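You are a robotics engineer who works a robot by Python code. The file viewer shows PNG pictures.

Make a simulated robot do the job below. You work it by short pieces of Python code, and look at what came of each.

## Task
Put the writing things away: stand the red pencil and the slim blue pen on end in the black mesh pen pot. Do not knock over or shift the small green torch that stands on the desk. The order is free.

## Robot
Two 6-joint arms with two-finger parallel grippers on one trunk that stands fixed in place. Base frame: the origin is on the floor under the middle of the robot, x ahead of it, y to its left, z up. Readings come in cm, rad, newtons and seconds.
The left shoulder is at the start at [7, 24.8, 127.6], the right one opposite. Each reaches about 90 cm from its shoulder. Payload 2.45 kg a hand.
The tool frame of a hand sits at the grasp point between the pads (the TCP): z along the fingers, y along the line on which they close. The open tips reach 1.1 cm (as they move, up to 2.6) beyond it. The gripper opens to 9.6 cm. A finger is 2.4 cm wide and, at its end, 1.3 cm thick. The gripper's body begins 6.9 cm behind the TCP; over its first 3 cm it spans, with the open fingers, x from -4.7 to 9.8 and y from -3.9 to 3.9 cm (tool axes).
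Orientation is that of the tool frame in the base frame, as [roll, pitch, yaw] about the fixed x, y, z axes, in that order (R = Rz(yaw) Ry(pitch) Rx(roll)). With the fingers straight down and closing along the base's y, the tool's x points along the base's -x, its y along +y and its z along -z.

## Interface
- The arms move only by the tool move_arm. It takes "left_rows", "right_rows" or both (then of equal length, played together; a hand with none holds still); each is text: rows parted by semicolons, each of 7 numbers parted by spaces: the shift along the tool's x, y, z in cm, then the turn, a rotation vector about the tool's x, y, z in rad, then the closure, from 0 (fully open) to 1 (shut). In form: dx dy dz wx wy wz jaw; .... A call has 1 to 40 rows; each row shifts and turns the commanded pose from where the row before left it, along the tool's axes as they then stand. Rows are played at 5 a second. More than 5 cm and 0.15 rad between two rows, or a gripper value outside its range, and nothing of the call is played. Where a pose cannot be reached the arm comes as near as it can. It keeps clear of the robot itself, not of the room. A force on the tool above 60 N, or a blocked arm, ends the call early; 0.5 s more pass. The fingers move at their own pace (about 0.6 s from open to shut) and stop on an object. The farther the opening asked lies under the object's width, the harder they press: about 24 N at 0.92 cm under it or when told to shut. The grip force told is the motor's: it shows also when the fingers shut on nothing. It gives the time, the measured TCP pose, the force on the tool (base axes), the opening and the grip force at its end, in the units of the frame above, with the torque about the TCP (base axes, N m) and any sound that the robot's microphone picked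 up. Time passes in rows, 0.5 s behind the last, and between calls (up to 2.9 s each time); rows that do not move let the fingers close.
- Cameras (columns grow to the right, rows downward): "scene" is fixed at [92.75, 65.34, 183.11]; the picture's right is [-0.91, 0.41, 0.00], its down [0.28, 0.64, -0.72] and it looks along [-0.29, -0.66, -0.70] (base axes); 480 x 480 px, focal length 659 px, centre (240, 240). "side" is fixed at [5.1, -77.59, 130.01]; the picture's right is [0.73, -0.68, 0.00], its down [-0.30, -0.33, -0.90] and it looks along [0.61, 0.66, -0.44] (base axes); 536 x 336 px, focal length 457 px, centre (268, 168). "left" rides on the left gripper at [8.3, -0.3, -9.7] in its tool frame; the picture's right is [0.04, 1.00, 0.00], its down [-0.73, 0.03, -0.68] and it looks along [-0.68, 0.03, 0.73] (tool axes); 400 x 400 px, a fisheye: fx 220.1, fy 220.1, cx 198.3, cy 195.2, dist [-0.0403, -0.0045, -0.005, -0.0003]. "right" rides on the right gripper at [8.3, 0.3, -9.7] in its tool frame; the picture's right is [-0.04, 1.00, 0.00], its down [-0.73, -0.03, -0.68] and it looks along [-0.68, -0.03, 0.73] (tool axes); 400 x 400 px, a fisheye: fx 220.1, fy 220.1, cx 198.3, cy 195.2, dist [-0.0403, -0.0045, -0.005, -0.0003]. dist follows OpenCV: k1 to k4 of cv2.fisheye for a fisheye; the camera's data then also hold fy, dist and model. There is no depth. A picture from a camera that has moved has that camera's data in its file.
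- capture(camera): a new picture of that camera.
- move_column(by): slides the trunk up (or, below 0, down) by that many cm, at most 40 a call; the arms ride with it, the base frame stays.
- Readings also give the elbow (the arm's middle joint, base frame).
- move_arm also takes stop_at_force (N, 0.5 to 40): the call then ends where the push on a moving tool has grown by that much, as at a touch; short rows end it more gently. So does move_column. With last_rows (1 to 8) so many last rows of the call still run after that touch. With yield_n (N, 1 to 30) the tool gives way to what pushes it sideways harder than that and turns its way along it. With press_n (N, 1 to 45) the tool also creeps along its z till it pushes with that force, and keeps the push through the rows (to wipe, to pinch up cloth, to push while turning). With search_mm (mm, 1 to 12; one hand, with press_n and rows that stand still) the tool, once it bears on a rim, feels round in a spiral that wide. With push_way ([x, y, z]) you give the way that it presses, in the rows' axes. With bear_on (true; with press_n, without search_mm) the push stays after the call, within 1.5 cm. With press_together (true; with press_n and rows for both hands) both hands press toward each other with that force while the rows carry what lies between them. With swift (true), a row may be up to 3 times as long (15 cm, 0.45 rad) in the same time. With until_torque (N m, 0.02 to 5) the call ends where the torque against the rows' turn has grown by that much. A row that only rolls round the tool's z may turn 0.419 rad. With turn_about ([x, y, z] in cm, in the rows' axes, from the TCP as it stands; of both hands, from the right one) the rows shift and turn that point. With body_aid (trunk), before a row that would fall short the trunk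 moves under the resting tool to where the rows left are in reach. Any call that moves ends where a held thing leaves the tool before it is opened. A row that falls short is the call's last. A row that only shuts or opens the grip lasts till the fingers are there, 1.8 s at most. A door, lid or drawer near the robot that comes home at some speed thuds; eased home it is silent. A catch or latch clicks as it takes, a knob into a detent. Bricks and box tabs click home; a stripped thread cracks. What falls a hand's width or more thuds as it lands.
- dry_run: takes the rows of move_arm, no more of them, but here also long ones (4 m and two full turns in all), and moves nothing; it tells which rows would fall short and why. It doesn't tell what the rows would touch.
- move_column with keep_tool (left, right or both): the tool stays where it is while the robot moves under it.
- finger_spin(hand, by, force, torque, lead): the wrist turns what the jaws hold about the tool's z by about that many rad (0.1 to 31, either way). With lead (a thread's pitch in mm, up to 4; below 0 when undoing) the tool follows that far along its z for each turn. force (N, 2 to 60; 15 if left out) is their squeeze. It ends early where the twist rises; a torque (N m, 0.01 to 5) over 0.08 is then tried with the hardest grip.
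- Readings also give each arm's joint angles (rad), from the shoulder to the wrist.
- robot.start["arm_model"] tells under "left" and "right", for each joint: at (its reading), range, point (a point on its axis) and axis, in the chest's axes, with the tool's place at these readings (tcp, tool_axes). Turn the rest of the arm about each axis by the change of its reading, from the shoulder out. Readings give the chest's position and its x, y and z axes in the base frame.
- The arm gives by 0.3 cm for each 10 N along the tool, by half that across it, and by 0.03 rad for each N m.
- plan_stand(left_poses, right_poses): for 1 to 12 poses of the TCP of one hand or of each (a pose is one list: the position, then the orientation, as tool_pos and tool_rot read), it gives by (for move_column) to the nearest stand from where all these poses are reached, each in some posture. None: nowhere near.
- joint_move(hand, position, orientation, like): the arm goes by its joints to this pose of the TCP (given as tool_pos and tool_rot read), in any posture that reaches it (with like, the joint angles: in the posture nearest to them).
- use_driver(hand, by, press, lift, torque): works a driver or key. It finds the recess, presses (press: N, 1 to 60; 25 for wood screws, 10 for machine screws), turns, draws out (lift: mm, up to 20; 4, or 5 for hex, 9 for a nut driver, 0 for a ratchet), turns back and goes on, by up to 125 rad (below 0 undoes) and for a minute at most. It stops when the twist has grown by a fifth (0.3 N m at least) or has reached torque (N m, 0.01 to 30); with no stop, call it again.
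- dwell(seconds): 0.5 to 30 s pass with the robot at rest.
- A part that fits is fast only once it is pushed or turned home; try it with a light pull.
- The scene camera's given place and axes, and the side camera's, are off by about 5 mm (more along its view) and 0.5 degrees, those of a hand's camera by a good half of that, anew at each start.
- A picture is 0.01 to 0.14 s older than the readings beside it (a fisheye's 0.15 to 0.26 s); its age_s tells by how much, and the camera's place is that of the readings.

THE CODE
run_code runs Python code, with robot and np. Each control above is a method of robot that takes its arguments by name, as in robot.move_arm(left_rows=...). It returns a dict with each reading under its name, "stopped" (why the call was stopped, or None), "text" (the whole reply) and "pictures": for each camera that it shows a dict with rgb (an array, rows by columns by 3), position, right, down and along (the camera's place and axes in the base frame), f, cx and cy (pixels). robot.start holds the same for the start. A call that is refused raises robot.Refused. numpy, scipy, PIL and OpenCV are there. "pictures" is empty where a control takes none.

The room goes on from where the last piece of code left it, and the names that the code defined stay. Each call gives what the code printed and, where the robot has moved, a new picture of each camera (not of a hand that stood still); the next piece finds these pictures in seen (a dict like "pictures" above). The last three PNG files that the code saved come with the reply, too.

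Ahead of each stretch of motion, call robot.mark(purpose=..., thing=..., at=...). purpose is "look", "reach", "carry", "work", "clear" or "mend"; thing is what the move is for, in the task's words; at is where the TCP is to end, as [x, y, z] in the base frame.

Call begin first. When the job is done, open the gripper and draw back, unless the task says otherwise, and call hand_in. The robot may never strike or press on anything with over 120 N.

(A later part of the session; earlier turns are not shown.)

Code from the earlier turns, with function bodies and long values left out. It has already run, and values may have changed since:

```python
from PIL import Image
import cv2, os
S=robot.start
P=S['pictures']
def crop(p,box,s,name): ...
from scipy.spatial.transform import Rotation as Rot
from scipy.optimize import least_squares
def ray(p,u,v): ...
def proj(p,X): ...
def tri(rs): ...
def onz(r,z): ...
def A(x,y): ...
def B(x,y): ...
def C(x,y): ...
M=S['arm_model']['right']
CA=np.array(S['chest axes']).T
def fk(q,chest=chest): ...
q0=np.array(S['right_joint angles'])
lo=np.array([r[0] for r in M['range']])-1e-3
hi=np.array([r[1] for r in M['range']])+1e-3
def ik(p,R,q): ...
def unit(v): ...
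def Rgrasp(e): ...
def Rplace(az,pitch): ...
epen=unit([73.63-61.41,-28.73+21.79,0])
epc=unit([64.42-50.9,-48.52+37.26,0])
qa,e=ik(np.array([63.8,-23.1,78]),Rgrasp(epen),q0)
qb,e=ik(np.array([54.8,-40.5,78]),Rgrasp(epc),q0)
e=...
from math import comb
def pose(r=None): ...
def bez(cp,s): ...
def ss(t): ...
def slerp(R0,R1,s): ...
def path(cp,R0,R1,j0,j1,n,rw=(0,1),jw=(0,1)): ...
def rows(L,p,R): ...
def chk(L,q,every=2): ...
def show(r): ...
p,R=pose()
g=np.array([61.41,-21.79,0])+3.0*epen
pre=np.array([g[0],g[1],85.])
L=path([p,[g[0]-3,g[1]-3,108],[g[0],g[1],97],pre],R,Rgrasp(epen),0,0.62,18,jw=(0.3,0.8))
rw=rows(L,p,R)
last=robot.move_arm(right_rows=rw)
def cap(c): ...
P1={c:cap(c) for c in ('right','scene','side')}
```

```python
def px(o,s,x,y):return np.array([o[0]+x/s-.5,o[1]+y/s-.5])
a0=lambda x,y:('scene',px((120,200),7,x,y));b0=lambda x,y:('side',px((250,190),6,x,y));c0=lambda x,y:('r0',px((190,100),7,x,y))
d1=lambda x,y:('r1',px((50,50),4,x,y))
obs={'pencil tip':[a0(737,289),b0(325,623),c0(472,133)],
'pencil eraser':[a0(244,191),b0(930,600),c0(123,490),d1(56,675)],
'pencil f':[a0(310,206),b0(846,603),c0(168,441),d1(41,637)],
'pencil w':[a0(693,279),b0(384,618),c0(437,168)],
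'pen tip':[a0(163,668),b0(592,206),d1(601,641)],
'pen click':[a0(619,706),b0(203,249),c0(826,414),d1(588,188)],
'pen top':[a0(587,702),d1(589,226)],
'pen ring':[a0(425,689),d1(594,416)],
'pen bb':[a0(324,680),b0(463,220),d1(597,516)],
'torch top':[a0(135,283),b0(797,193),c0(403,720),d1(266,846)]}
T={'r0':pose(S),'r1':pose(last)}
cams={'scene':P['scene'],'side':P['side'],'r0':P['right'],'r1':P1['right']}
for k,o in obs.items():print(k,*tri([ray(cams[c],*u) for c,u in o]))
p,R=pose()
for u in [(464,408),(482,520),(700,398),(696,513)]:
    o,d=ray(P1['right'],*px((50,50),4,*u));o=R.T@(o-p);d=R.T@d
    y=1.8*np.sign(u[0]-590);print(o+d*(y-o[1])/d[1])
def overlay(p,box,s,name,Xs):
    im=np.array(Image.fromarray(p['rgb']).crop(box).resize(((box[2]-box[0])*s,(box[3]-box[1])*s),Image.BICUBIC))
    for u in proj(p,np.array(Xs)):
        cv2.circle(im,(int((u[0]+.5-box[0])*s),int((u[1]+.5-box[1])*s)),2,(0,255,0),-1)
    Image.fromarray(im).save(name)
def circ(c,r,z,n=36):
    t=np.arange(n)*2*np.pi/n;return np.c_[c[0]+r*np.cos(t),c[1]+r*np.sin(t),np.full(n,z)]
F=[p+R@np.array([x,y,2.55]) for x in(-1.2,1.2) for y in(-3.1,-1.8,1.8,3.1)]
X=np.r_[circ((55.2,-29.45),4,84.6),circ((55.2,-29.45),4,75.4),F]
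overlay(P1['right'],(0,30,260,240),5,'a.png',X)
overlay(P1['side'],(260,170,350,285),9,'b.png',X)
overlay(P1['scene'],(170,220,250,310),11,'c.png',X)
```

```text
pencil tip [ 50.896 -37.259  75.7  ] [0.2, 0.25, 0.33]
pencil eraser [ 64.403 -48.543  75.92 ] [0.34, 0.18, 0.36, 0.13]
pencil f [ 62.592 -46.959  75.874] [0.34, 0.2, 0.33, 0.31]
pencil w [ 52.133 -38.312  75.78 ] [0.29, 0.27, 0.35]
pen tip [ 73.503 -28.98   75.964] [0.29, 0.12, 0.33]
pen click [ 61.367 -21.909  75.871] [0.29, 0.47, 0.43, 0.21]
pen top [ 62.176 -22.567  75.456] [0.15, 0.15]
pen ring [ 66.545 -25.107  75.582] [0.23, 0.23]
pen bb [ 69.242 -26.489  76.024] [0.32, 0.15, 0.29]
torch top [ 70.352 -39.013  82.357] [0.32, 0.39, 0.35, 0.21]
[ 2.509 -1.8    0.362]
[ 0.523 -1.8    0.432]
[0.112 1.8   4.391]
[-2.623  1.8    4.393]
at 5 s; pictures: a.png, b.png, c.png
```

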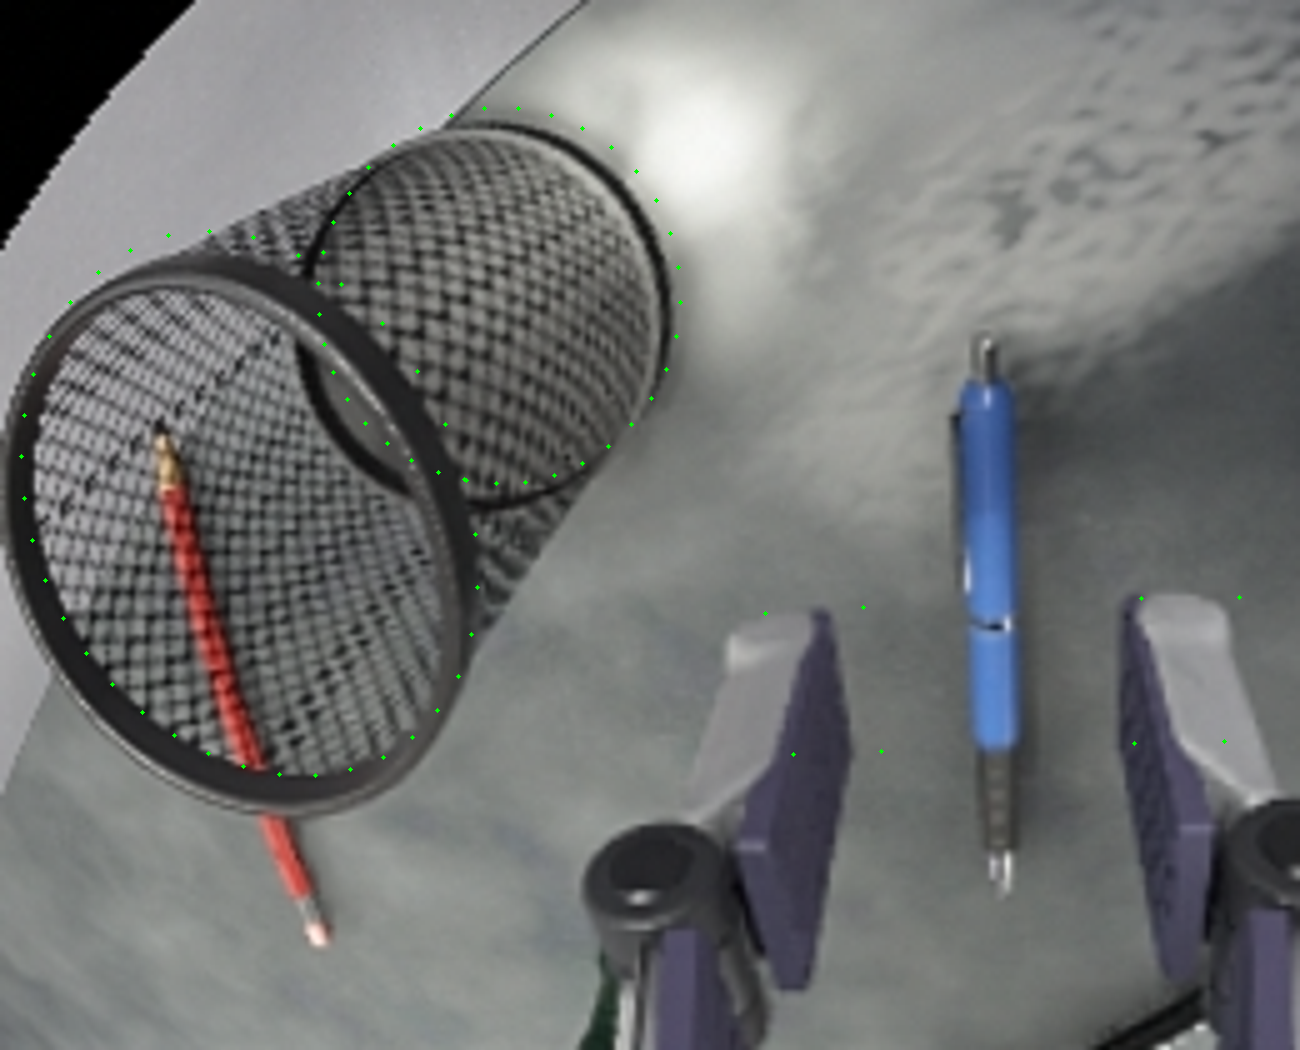

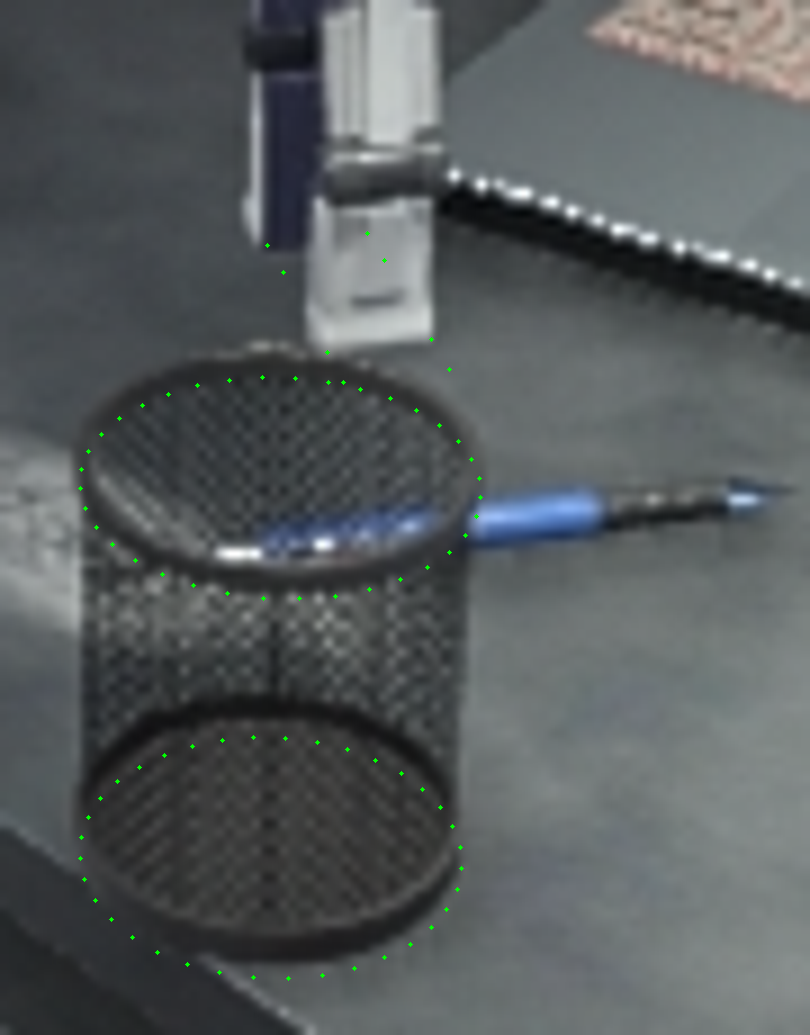

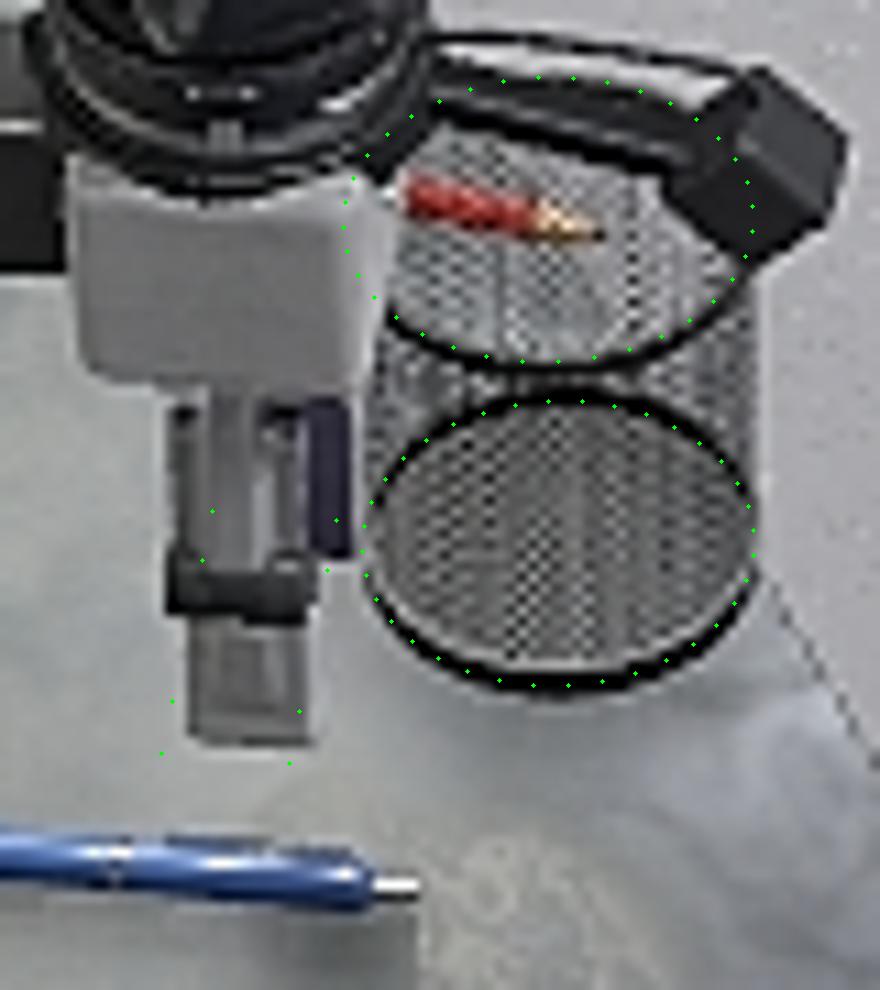

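```python
ctl=[('r1','r1',[1.05,-1.8,None],px((50,50),4,464,408)),('r1','r1',[-1.05,-1.8,None],px((50,50),4,482,520)),
('r1','r1',[1.05,1.8,None],px((50,50),4,700,398)),('r1','r1',[-1.05,1.8,None],px((50,50),4,696,513)),
('side','r1',[1.1,-3.0,None],px((260,170),9,327,349)),('side','r1',[-1.1,-3.0,None],px((260,170),9,433,338)),
('scene','r1',[-1.15,3.0,None],px((170,220),11,190,740)),('scene','r1',[1.15,3.0,None],px((170,220),11,314,748)),
('side','r0',[1.05,4.8,1.1],px((240,0),5,283,724)),('side','r0',[-1.05,4.8,1.1],px((240,0),5,358,700)),
('scene','r0',[-1.05,-4.8,1.1],px((200,0),8,235,536)),('scene','r0',[1.05,-4.8,1.1],px((200,0),8,317,526))]
rim=[('r1',px((0,30),5,*u)) for u in [(170,275),(270,300),(360,385),(425,500),(455,620),(440,730),(380,795),(280,808),(160,770),(60,670),(10,540),(25,385),(90,305)]]
rim+=[a0(*u) for u in [(572,290),(600,230),(700,190),(790,215),(832,280),(800,345),(700,374),(615,350)]]
rim+=[b0(*u) for u in [(112,185),(150,138),(240,116),(330,137),(380,195),(345,243),(255,260),(160,243)]]
def adj(c,x,T=None):
    c=dict(c);R=np.eye(3) if T is None else T[1]
    c['position']=c['position']+R@x[:3];Q=Rot.from_rotvec(R@x[3:6]).as_matrix()
    for k in('right','down','along'):c[k]=Q@c[k]
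    return c
names=list(obs);X0=np.array([tri([ray(cams[c],*u) for c,u in obs[k]])[0] for k in names])
def cs(x):return {'scene':adj(cams['scene'],x[:6]),'side':adj(cams['side'],x[6:12]),'r0':adj(adj(cams['r0'],x[12:18],T['r0']),x[18:24]),'r1':adj(cams['r1'],x[12:18],T['r1'])}
def res(x):
    c=cs(x);zt=x[24];zd=x[25];pc=x[26:30];X=x[30:].reshape(-1,3)
    r=list(x[:24]/np.r_[[.5]*3,[.007]*3,[.5]*3,[.007]*3,[.25]*3,[.004]*3,[.1]*3,[.003]*3])+[(zt-2.52)/.08]
    for k,Y in zip(names,X):
        for n,u in obs[k]:r+=list((proj(c[n],Y)[0]-u)/(.8 if n=='r1' else .5))
        if k.startswith('pencil'):r.append((Y[2]-zd-.37)/.05)
        elif k.startswith('pen'):r.append((Y[2]-zd-.5)/.12)
    for n,t,l,u in ctl:
        l=np.array([l[0],l[1],zt if l[2] is None else l[2]]);r+=list((proj(c[n],T[t][0]+T[t][1]@l)[0]-u)/1.)
    for n,u in rim:
        Y=onz(ray(c[n],*u),pc[2]);r.append((np.linalg.norm(Y[:2]-pc[:2])-pc[3])/.15)
    return np.array(r)
sol=least_squares(res,np.r_[np.zeros(24),2.55,75.3,55.2,-29.4,84.7,4,X0.ravel()],loss='soft_l1')
x=sol.x;sd=np.sqrt(np.diag(np.linalg.inv(sol.jac.T@sol.jac)))
print(x[:24].reshape(4,6),x[24:30],sd[24:30],np.sqrt(np.mean(sol.fun**2)))
W=dict(zip(names,x[30:].reshape(-1,3)))
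for k in W:print(k,W[k],R.T@(W[k]-p))
cal=x.copy()
```

```text
[[-0.066 -0.462 -0.22   0.    -0.003  0.002]
 [ 0.3    0.041 -0.179 -0.005  0.001 -0.003]
 [-0.303  0.305  0.467 -0.002 -0.002  0.004]
 [-0.003 -0.044  0.026 -0.001 -0.001 -0.001]] [  2.498  75.039  55.732 -29.637  84.525   3.974] [0.079 0.144 0.088 0.085 0.115 0.038] 0.6413244989688772
pencil tip [ 51.322 -37.425  75.405] [  3.96  -18.465   9.776]
pencil eraser [ 64.87  -48.703  75.417] [-13.397 -21.545   9.836]
pencil f [ 63.035 -47.099  75.404] [-11.008 -21.062   9.838]
pencil w [ 52.597 -38.469  75.421] [  2.335 -18.74    9.766]
pen tip [ 73.992 -29.265  75.481] [-11.685  -0.142   9.625]
pen click [ 61.801 -21.988  75.552] [2.51  0.135 9.51 ]
pen top [ 62.608 -22.483  75.547] [1.563 0.104 9.517]
pen ring [ 66.96  -25.091  75.525] [-3.509 -0.003  9.556]
pen bb [ 69.721 -26.754  75.519] [-6.732 -0.079  9.572]
torch top [ 70.801 -39.156  81.943] [-13.836 -10.356   3.237]
at 5 s; pictures: none, as the robot has not moved
```

```python
epen=W['pen tip']-W['pen click'];epen[2]=0;epen=unit(epen)
Rg=Rgrasp(epen)
g=W['pen click']+2.6*epen-0.07*Rg[:,1]
p,R=pose()
L=path([p,[g[0],g[1],81],[g[0],g[1],78.1]],R,Rg,0.62,0.72,7,rw=(0,.7))
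last=robot.move_arm(right_rows=rows(L,p,R));show(last);print(g)
last=robot.move_arm(right_rows='; '.join(['0 0 0.1 0 0 0 0.72']*8),stop_at_force=2.5);show(last)
print(last['text'])
crop(cap('right'),(100,100,300,300),5,'a.png')
```

```text
rows 7 max step [1.484 0.006]
stopped None
time 6.4
right_tool_pos [63.87, -23.35, 78.09]
right_tool_rot [3.138, -0.003, 2.609]
right_contact_force [-0.4, 0.0, -0.4]
right_wrist_torque [-0.01, 0.03, -0.03]
right_gripper_width 2.85
right_gripper_force 0.0
right_joint angles [1.559, -0.024, 0.0, 1.012, 0.01, -0.541, 0.55]
chest position [0.52, 0.1, 127.51]
[ 63.997 -23.381  75.552]
stopped stopped in row 7 (right hand): the force on the tool changed by as much as was asked; the commanded pose now lies on the row's line, as far along as the tool got
time 8.2
right_tool_pos [63.81, -23.22, 77.68]
right_tool_rot [3.138, -0.002, 2.608]
right_contact_force [1.0, 0.7, 1.2]
right_wrist_torque [0.01, -0.02, -0.02]
right_gripper_width 2.85
right_gripper_force 0.1
right_joint angles [1.548, -0.024, 0.0, 1.0, 0.009, -0.541, 0.552]
chest position [0.51, 0.1, 127.51]
time: 8.2
left_tool_pos: [67.98, 24.86, 106.68]
left_tool_rot: [3.139, -0.003, 3.14]
left_contact_force: [0.4, -0.2, -0.3]
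left_wrist_torque: [0.01, 0.01, 0.0]
left_gripper_width: 9.61
left_gripper_force: 0.0
left_joint angles: [2.11, 0.0, 0.0, 1.197, 0.0, -0.911, 0.0]
left_elbow: [40.96, 24.77, 144.41]
right_tool_pos: [63.81, -23.22, 77.68]
right_tool_rot: [3.138, -0.002, 2.608]
right_contact_force: [1.0, 0.7, 1.2]
right_wrist_torque: [0.01, -0.02, -0.02]
right_gripper_width: 2.85
right_gripper_force: 0.1
right_joint angles: [1.548, -0.024, 0.0, 1.0, 0.009, -0.541, 0.552]
right_elbow: [44.56, -23.86, 123.56]
right joints allow a turn about the tool's z of: [2.443, -3.491]
trunk travel left (down, up): [-76.0, 8.0]
chest position: [0.51, 0.1, 127.51]
chest axes: [[1.0, 0.0, -0.0051], [0.0, 1.0, -0.0001], [0.0051, 0.0001, 1.0]]
stopped in row 7 (right hand): the force on the tool changed by as much as was asked; the commanded pose now lies on the row's line, as far along as the tool got
at 8 s; pictures: scene, right, side, a.png
```

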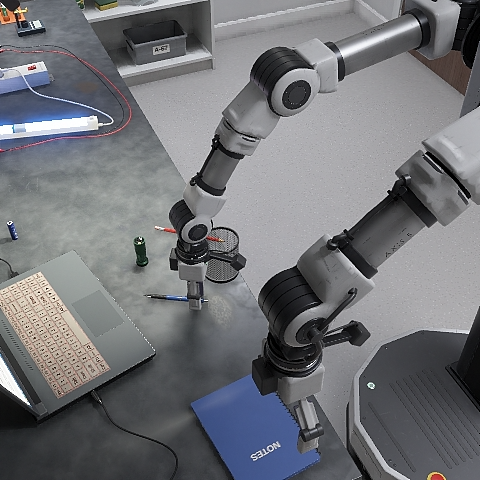

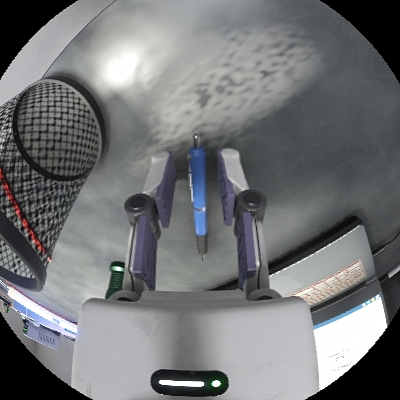

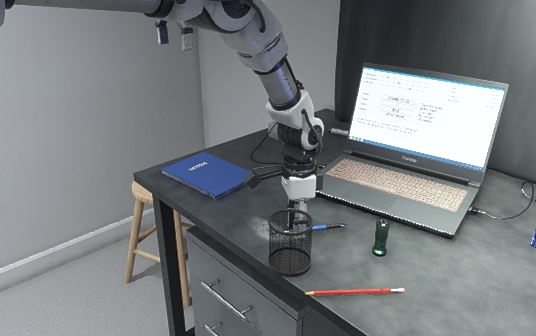

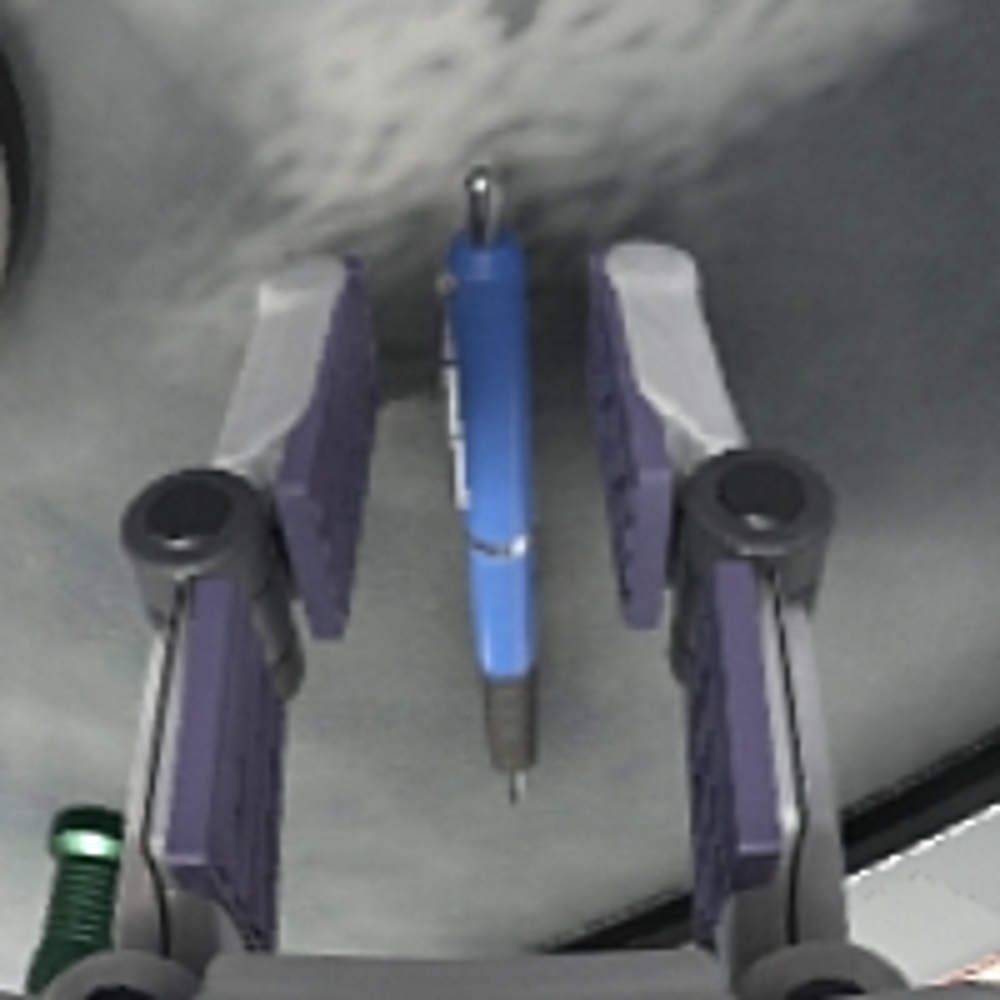

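```python
P2={'right':cap('right')};T['r2']=pose()
last=robot.move_arm(right_rows='0 0 -0.1 0 0 0 0.8; 0 0 0 0 0 0 0.9; 0 0 0 0 0 0 1');show(last)
P3={'right':cap('right')};T['r3']=pose()
crop(P3['right'],(100,100,300,300),5,'a.png')
```

```text
stopped None
time 9.5
right_tool_pos [63.84, -23.34, 77.75]
right_tool_rot [3.138, -0.003, 2.61]
right_contact_force [-0.1, -0.1, 0.6]
right_wrist_torque [-0.02, 0.02, -0.02]
right_gripper_width 1.21
right_gripper_force 23.4
right_joint angles [1.55, -0.024, 0.0, 1.002, 0.007, -0.545, 0.552]
chest position [0.52, 0.1, 127.52]
at 10 s; pictures: scene, right, side, a.png
```

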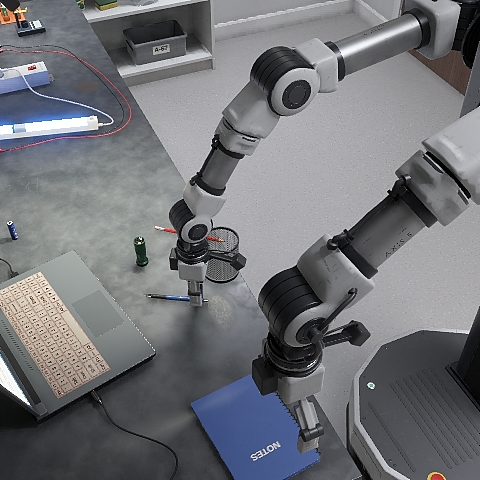

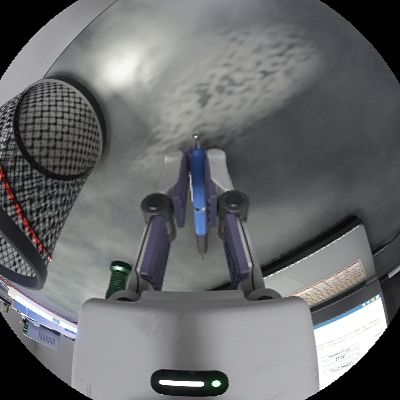

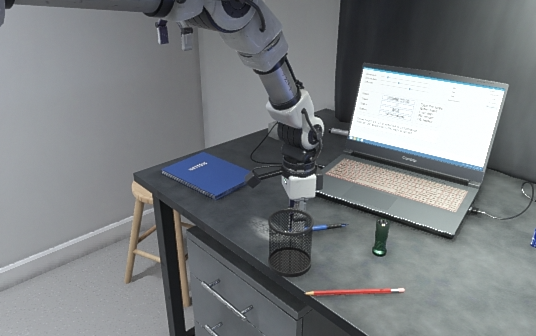

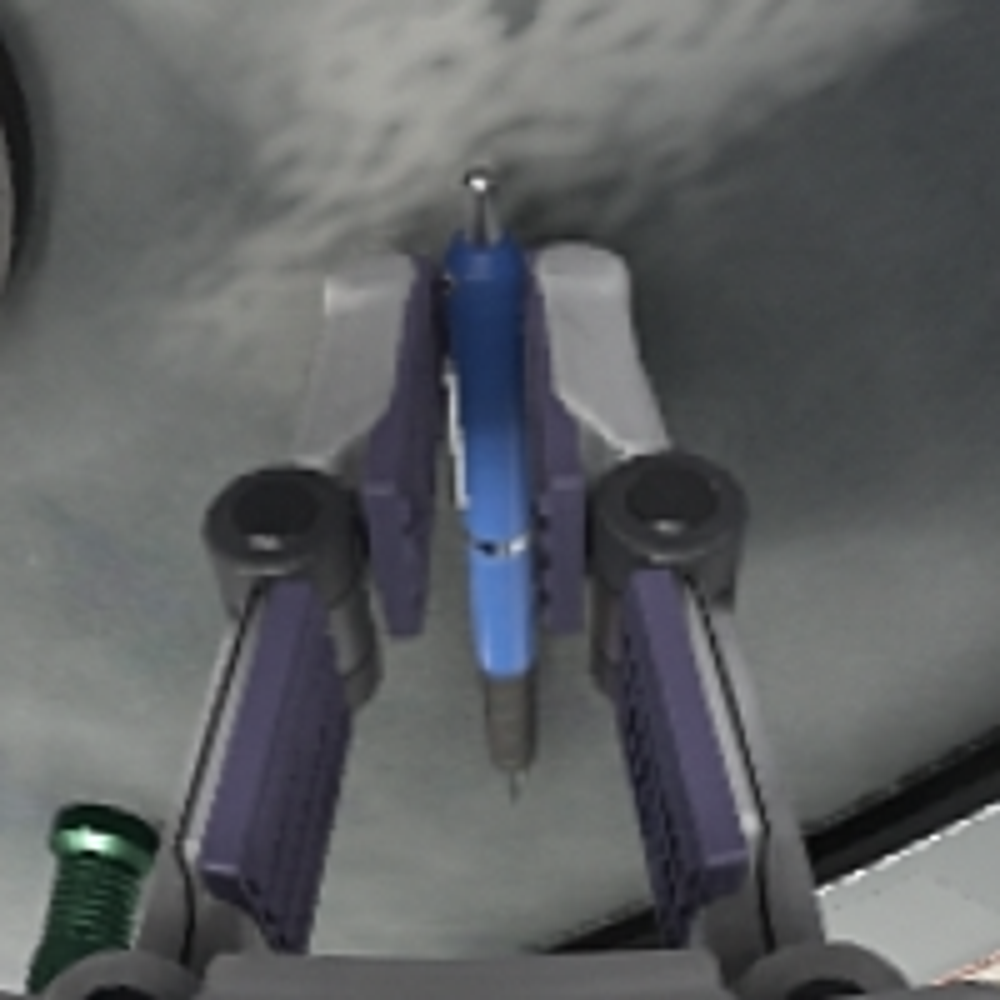

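```python
pot=cal[26:28].copy();Z=np.array([0,0,1.]);torch=W['torch top']
p,R=pose()
tipl=np.array([-11.75,0.05,2.17]);topl=np.array([2.45,0.05,2.17])
print(R.T@(W['pen tip']-p),R.T@(W['pen click']-p))
def box(x,y,z,n=5):return np.array([[a,b,c] for a in np.linspace(*x,n) for b in np.linspace(*y,n) for c in np.linspace(*z,n)])
def hand(j):
    w=max(9.6*(1-j),1.2)/2
    return np.r_[box((-1.2,1.2),(-w-1.3,w+1.3),(-1.5,2.6)),box((-1.6,1.6),(-w-2,w+2),(-6.9,-1)),box((-4.7,2.5),(-3.9,3.9),(-15,-6.9)),box((7,11.5),(-1.6,1.9),(-12.5,-8.5)),box((-5.5,5.5),(-5.5,5.5),(-26,-15))]
def dcyl(X,c,r,zt):
    return np.hypot(np.maximum(np.linalg.norm(X[:,:2]-c[:2],axis=1)-r,0),np.maximum(X[:,2]-zt,0)).min()
def clear(L,ends=None):
    q=np.array(last['right_joint angles'])
    for i,(a,Q,j) in enumerate(L):
        H=a+hand(j)@Q.T;q,e=ik(a,Q,q)
        s='%2d %s hand pot %.1f torch %.1f z %.1f'%(i,a.round(1),dcyl(H,pot,4.15,84.75),dcyl(H,torch,1.4,82.2),H[:,2].min())
        if ends is not None:
            O=a+np.linspace(*ends,20)@Q.T;s+=' | obj pot %.1f torch %.1f foot %s'%(dcyl(O,pot,4.15,84.75),dcyl(O,torch,1.4,82.2),O[0].round(1))
        print(s,q.round(2),round(e,1))
Rp=Rplace(78,12)
foot=np.r_[pot+np.array([-0.4,-0.7]),75.35]
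above=foot+Z*11.5-Rp@tipl
L=path([p,p+Z*14,[above[0]+3,above[1]+2,102],above],R,Rp,1,1,27,rw=(0.14,1))
clear(L,(tipl,topl))
rw=rows(L,p,R);print(robot.dry_run(right_rows=rw)['text'])
```

```text
[-11.761   0.031   2.234] [2.437 0.124 2.206]
 0 [ 63.8 -23.3  77.9] hand pot 1.6 torch 10.1 z 75.3 | obj pot 5.5 torch 9.0 foot [ 74.  -29.2  75.7] [ 1.53 -0.03  0.    0.95  0.01 -0.58  0.55] 0.0
 1 [ 63.8 -23.3  78.4] hand pot 1.7 torch 10.2 z 75.8 | obj pot 5.5 torch 9.0 foot [ 74.  -29.2  76.2] [ 1.54 -0.03  0.    0.97  0.01 -0.57  0.55] 0.0
 2 [ 63.8 -23.4  79.2] hand pot 2.1 torch 10.5 z 76.6 | obj pot 5.5 torch 9.0 foot [ 74.  -29.3  77. ] [ 1.57 -0.03  0.    1.    0.01 -0.57  0.55] 0.0
 3 [ 63.8 -23.4  80.2] hand pot 2.8 torch 10.9 z 77.6 | obj pot 5.5 torch 8.9 foot [ 73.9 -29.3  78. ] [ 1.6  -0.03  0.    1.03  0.01 -0.57  0.55] 0.0
 4 [ 63.7 -23.4  81.4] hand pot 3.0 torch 11.4 z 78.8 | obj pot 5.4 torch 8.8 foot [ 73.8 -29.4  79.1] [ 1.63 -0.02  0.    1.07  0.03 -0.57  0.54] 0.0
 5 [ 63.6 -23.5  82.9] hand pot 2.8 torch 11.9 z 80.2 | obj pot 5.3 torch 8.5 foot [ 73.6 -29.6  80.3] [ 1.67 -0.01  0.    1.1   0.07 -0.58  0.51] 0.0
 6 [ 63.4 -23.7  84.4] hand pot 2.7 torch 12.6 z 81.6 | obj pot 5.2 torch 8.1 foot [ 73.2 -30.   81.5] [ 1.7   0.01  0.    1.13  0.13 -0.61  0.47] 0.0
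 7 [ 63.2 -23.9  86. ] hand pot 3.2 torch 13.3 z 83.2 | obj pot 5.1 torch 7.6 foot [ 72.6 -30.4  82.6] [ 1.74  0.03  0.    1.16  0.19 -0.64  0.44] 0.0
 8 [ 62.9 -24.2  87.7] hand pot 3.0 torch 14.1 z 84.8 | obj pot 5.0 torch 7.2 foot [ 71.9 -30.8  83.7] [ 1.77  0.06  0.    1.18  0.26 -0.68  0.4 ] 0.0
 9 [ 62.5 -24.5  89.4] hand pot 3.3 torch 15.0 z 86.4 | obj pot 5.3 torch 6.9 foot [ 71.1 -31.3  84.7] [ 1.8   0.09  0.    1.2   0.33 -0.73  0.37] 0.0
10 [ 62.1 -24.8  91. ] hand pot 4.0 torch 15.8 z 87.9 | obj pot 5.8 torch 6.9 foot [ 70.1 -31.8  85.6] [ 1.83  0.13  0.    1.22  0.39 -0.78  0.35] 0.0
11 [ 61.6 -25.2  92.6] hand pot 5.0 torch 16.7 z 89.4 | obj pot 6.3 torch 7.1 foot [ 69.  -32.2  86.4] [ 1.86  0.17  0.    1.24  0.45 -0.84  0.34] 0.0
12 [ 61.  -25.7  94.1] hand pot 6.2 torch 17.6 z 90.9 | obj pot 6.6 torch 7.6 foot [ 67.8 -32.6  87.1] [ 1.88  0.21  0.    1.26  0.51 -0.9   0.33] 0.0
13 [ 60.4 -26.2  95.4] hand pot 7.4 torch 18.3 z 92.2 | obj pot 6.6 torch 8.2 foot [ 66.5 -32.9  87.6] [ 1.89  0.25  0.    1.27  0.56 -0.96  0.33] 0.0
14 [ 59.8 -26.6  96.5] hand pot 8.6 torch 18.8 z 93.3 | obj pot 6.3 torch 9.0 foot [ 65.2 -33.   87.9] [ 1.9   0.3   0.    1.29  0.62 -1.01  0.33] 0.0
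15 [ 59.2 -27.1  97.4] hand pot 9.6 torch 19.1 z 94.3 | obj pot 5.7 torch 9.9 foot [ 63.8 -33.1  88.2] [ 1.91  0.34  0.    1.3   0.67 -1.06  0.34] 0.0
16 [ 58.6 -27.6  98.2] hand pot 10.5 torch 19.1 z 95.2 | obj pot 4.9 torch 10.8 foot [ 62.5 -33.   88.3] [ 1.91  0.39  0.    1.32  0.73 -1.11  0.34] 0.0
17 [ 58.  -28.   98.7] hand pot 11.1 torch 19.0 z 95.9 | obj pot 4.2 torch 11.8 foot [ 61.2 -32.9  88.3] [ 1.9   0.43  0.    1.34  0.78 -1.15  0.35] 0.0
18 [ 57.5 -28.5  99.1] hand pot 11.7 torch 18.9 z 96.4 | obj pot 3.6 torch 12.7 foot [ 60.  -32.6  88.2] [ 1.89  0.46  0.    1.35  0.83 -1.19  0.35] 0.0
19 [ 57.  -28.8  99.3] hand pot 12.0 torch 18.7 z 96.8 | obj pot 3.3 torch 13.6 foot [ 58.9 -32.3  88. ] [ 1.88  0.49  0.    1.37  0.89 -1.23  0.35] 0.0
20 [ 56.6 -29.1  99.4] hand pot 12.3 torch 18.5 z 97.0 | obj pot 3.1 torch 14.5 foot [ 58.  -31.9  87.8] [ 1.86  0.52  0.    1.38  0.94 -1.26  0.36] 0.0
21 [ 56.2 -29.4  99.3] hand pot 12.4 torch 18.4 z 97.0 | obj pot 2.9 torch 15.2 foot [ 57.2 -31.5  87.6] [ 1.85  0.54  0.    1.39  0.99 -1.3   0.36] 0.0
22 [ 55.9 -29.6  99.2] hand pot 12.4 torch 18.2 z 96.6 | obj pot 2.6 torch 15.8 foot [ 56.5 -31.2  87.4] [ 1.83  0.56  0.    1.4   1.03 -1.33  0.36] 0.0
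23 [ 55.7 -29.8  99.1] hand pot 12.2 torch 18.1 z 96.2 | obj pot 2.4 torch 16.4 foot [ 56.  -30.8  87.2] [ 1.81  0.57  0.    1.41  1.07 -1.35  0.36] 0.0
24 [ 55.5 -29.9  98.9] hand pot 11.9 torch 18.0 z 95.9 | obj pot 2.3 torch 16.7 foot [ 55.6 -30.6  87. ] [ 1.8   0.57  0.    1.41  1.1  -1.37  0.36] 0.0
25 [ 55.4 -30.   98.8] hand pot 11.7 torch 17.9 z 95.7 | obj pot 2.1 torch 17.0 foot [ 55.4 -30.4  86.9] [ 1.79  0.58  0.    1.42  1.11 -1.38  0.36] 0.0
26 [ 55.3 -30.   98.8] hand pot 11.6 torch 17.9 z 95.6 | obj pot 2.1 torch 17.1 foot [ 55.3 -30.3  86.8] [ 1.78  0.58  0.    1.42  1.12 -1.39  0.36] 0.0
rows 27 max step [1.753 0.114]
every row is in reach
at 10 s; pictures: scene, side
```

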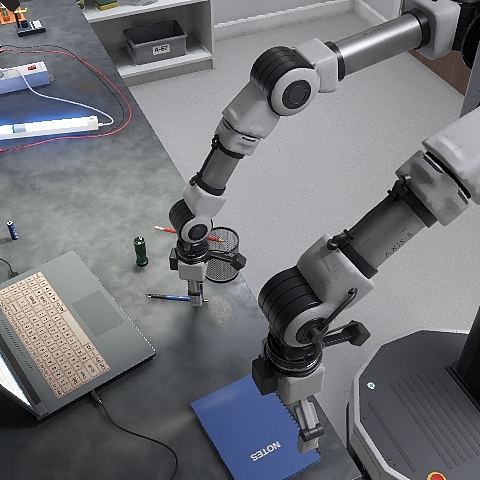

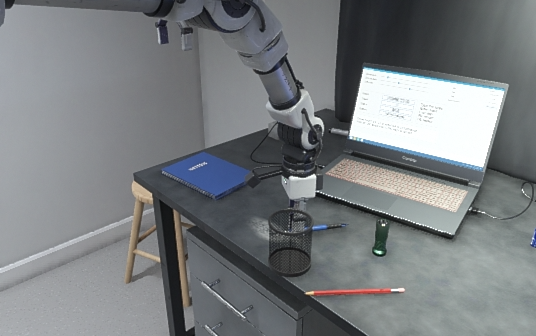

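```python
fin=foot-Rp@tipl
robot.mark(purpose="carry",thing="slim blue pen",at=[float(v) for v in fin])
last=robot.move_arm(right_rows=rw);show(last)
def caps():
    return {'right':adj(cap('right'),cal[12:18],pose()),'scene':adj(cap('scene'),cal[:6]),'side':adj(cap('side'),cal[6:12])}
P4=caps();p,R=pose()
X=np.r_[circ(pot,3.97,84.55,18),[p+R@tipl,p+R@topl]]
overlay(P4['right'],(100,100,300,320),4,'a.png',X)
overlay(P4['side'],(240,120,370,285),6,'b.png',X)
overlay(P4['scene'],(160,150,270,295),7,'c.png',X)
```

```text
stopped None
time 15.9
right_tool_pos [55.12, -29.87, 98.89]
right_tool_rot [3.136, -1.362, 1.362]
right_contact_force [0.1, 0.2, -0.3]
right_wrist_torque [0.0, 0.01, 0.01]
right_gripper_width 0.98
right_gripper_force 19.2
right_joint angles [1.806, 0.593, 0.0, 1.457, 1.114, -1.368, 0.337]
chest position [0.55, -0.2, 127.63]
at 16 s; pictures: scene, right, side, a.png, b.png, c.png
```

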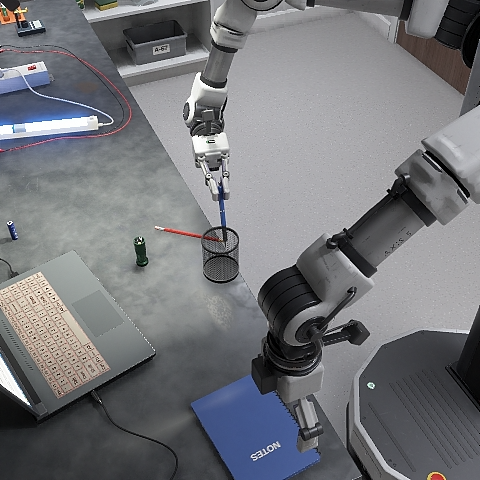

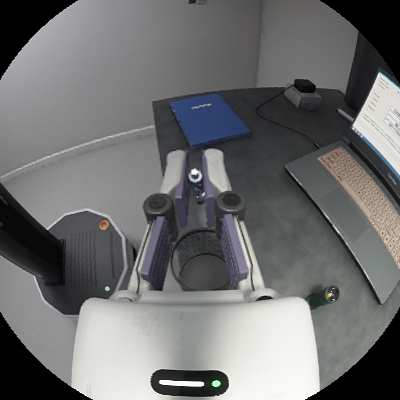

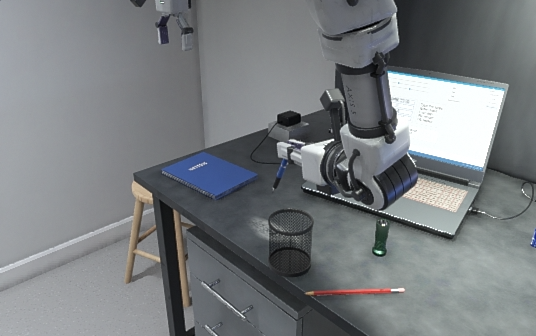

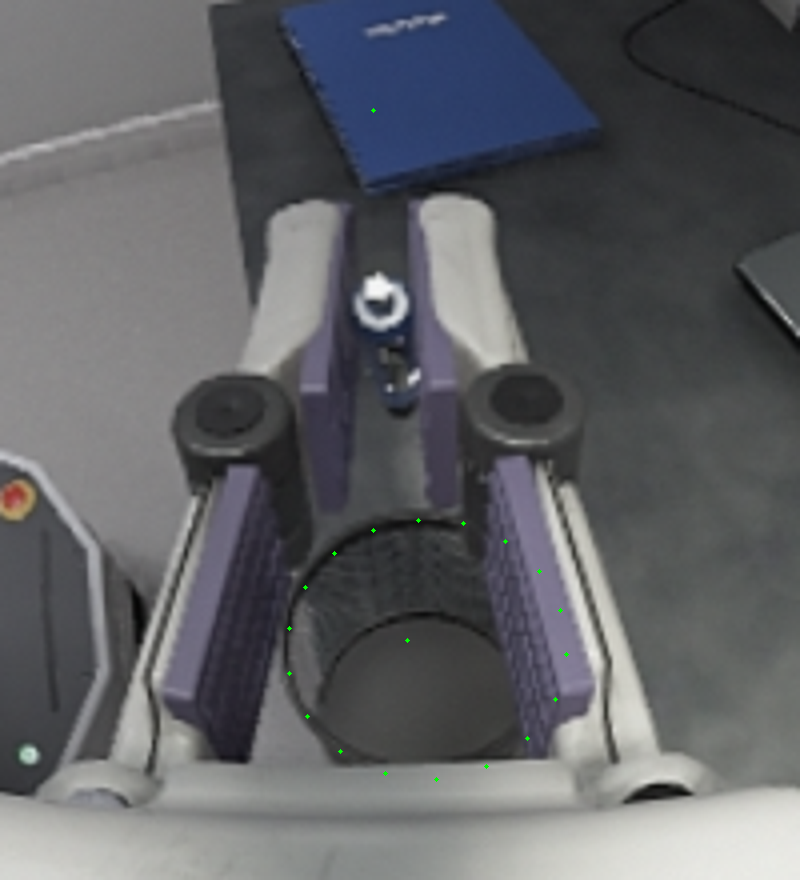

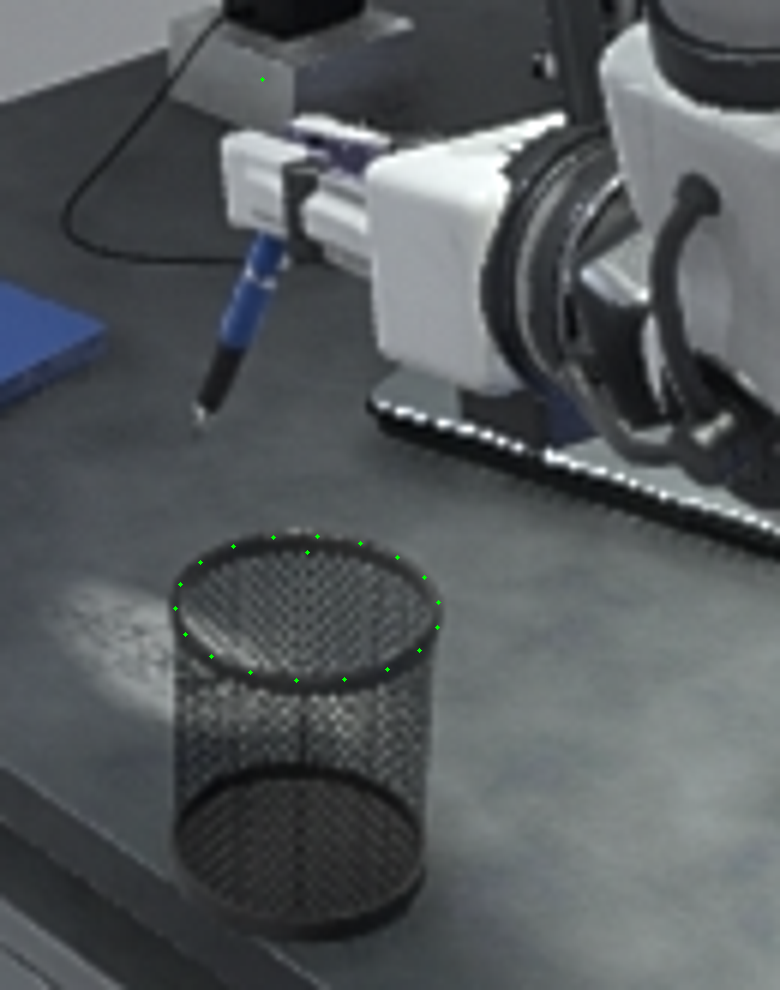

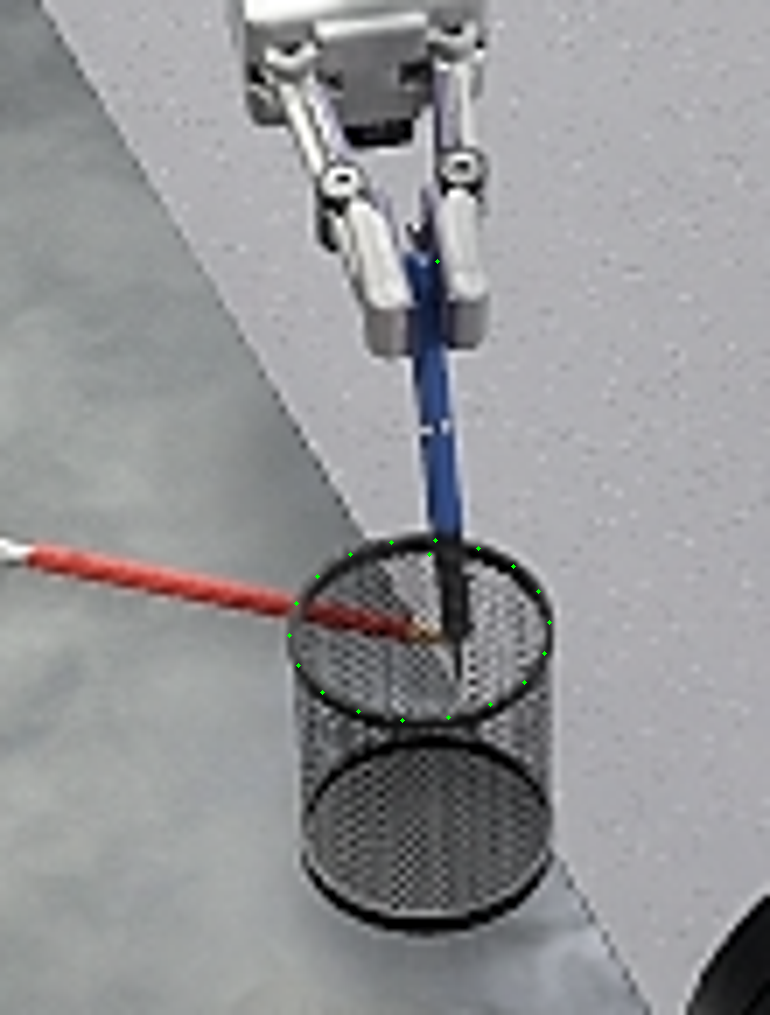

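```python
sc=lambda x,y:ray(P4['scene'],*px((160,150),7,x,y));sd_=lambda x,y:ray(P4['side'],*px((240,120),6,x,y));rh=lambda x,y:ray(P4['right'],*px((100,100),4,x,y))
E={}
for k,r in {'tip':[sc(459,678),sd_(194,437)],'bb':[sc(447,540),sd_(233,345)],'ring':[sc(436,428),sd_(259,279)],'click':[sc(417,228),rh(378,285)],'top':[sc(420,256),rh(381,303)]}.items():
    X,e=tri(r);E[k]=R.T@(X-p);print(k,X,e,E[k])
print(np.linalg.norm(E['tip']-E['click']),unit(E['tip']-E['click']),unit(E['tip']-E['ring']))
P5=caps()
crop(P5['right'],(160,140,240,230),10,'a.png')
crop(P5['side'],(255,130,320,205),13,'b.png')
crop(P5['scene'],(195,170,250,255),12,'c.png')
```

```text
tip [ 56.551 -24.04   87.746] [0.17, 0.17] [-9.658  0.145  8.181]
bb [ 56.252 -25.805  91.713] [0.03, 0.03] [-6.148  0.234  5.609]
ring [ 55.833 -27.335  94.628] [0.08, 0.08] [-3.625  0.153  3.455]
click [ 55.245 -29.872  99.98 ] [0.05, 0.05] [ 1.071  0.124 -0.202]
top [ 55.314 -29.541  99.227] [0.05, 0.05] [0.404 0.12  0.285]
13.615330797281027 [-0.788  0.002  0.616] [-0.787 -0.001  0.617]
at 16 s; pictures: a.png, b.png, c.png
```

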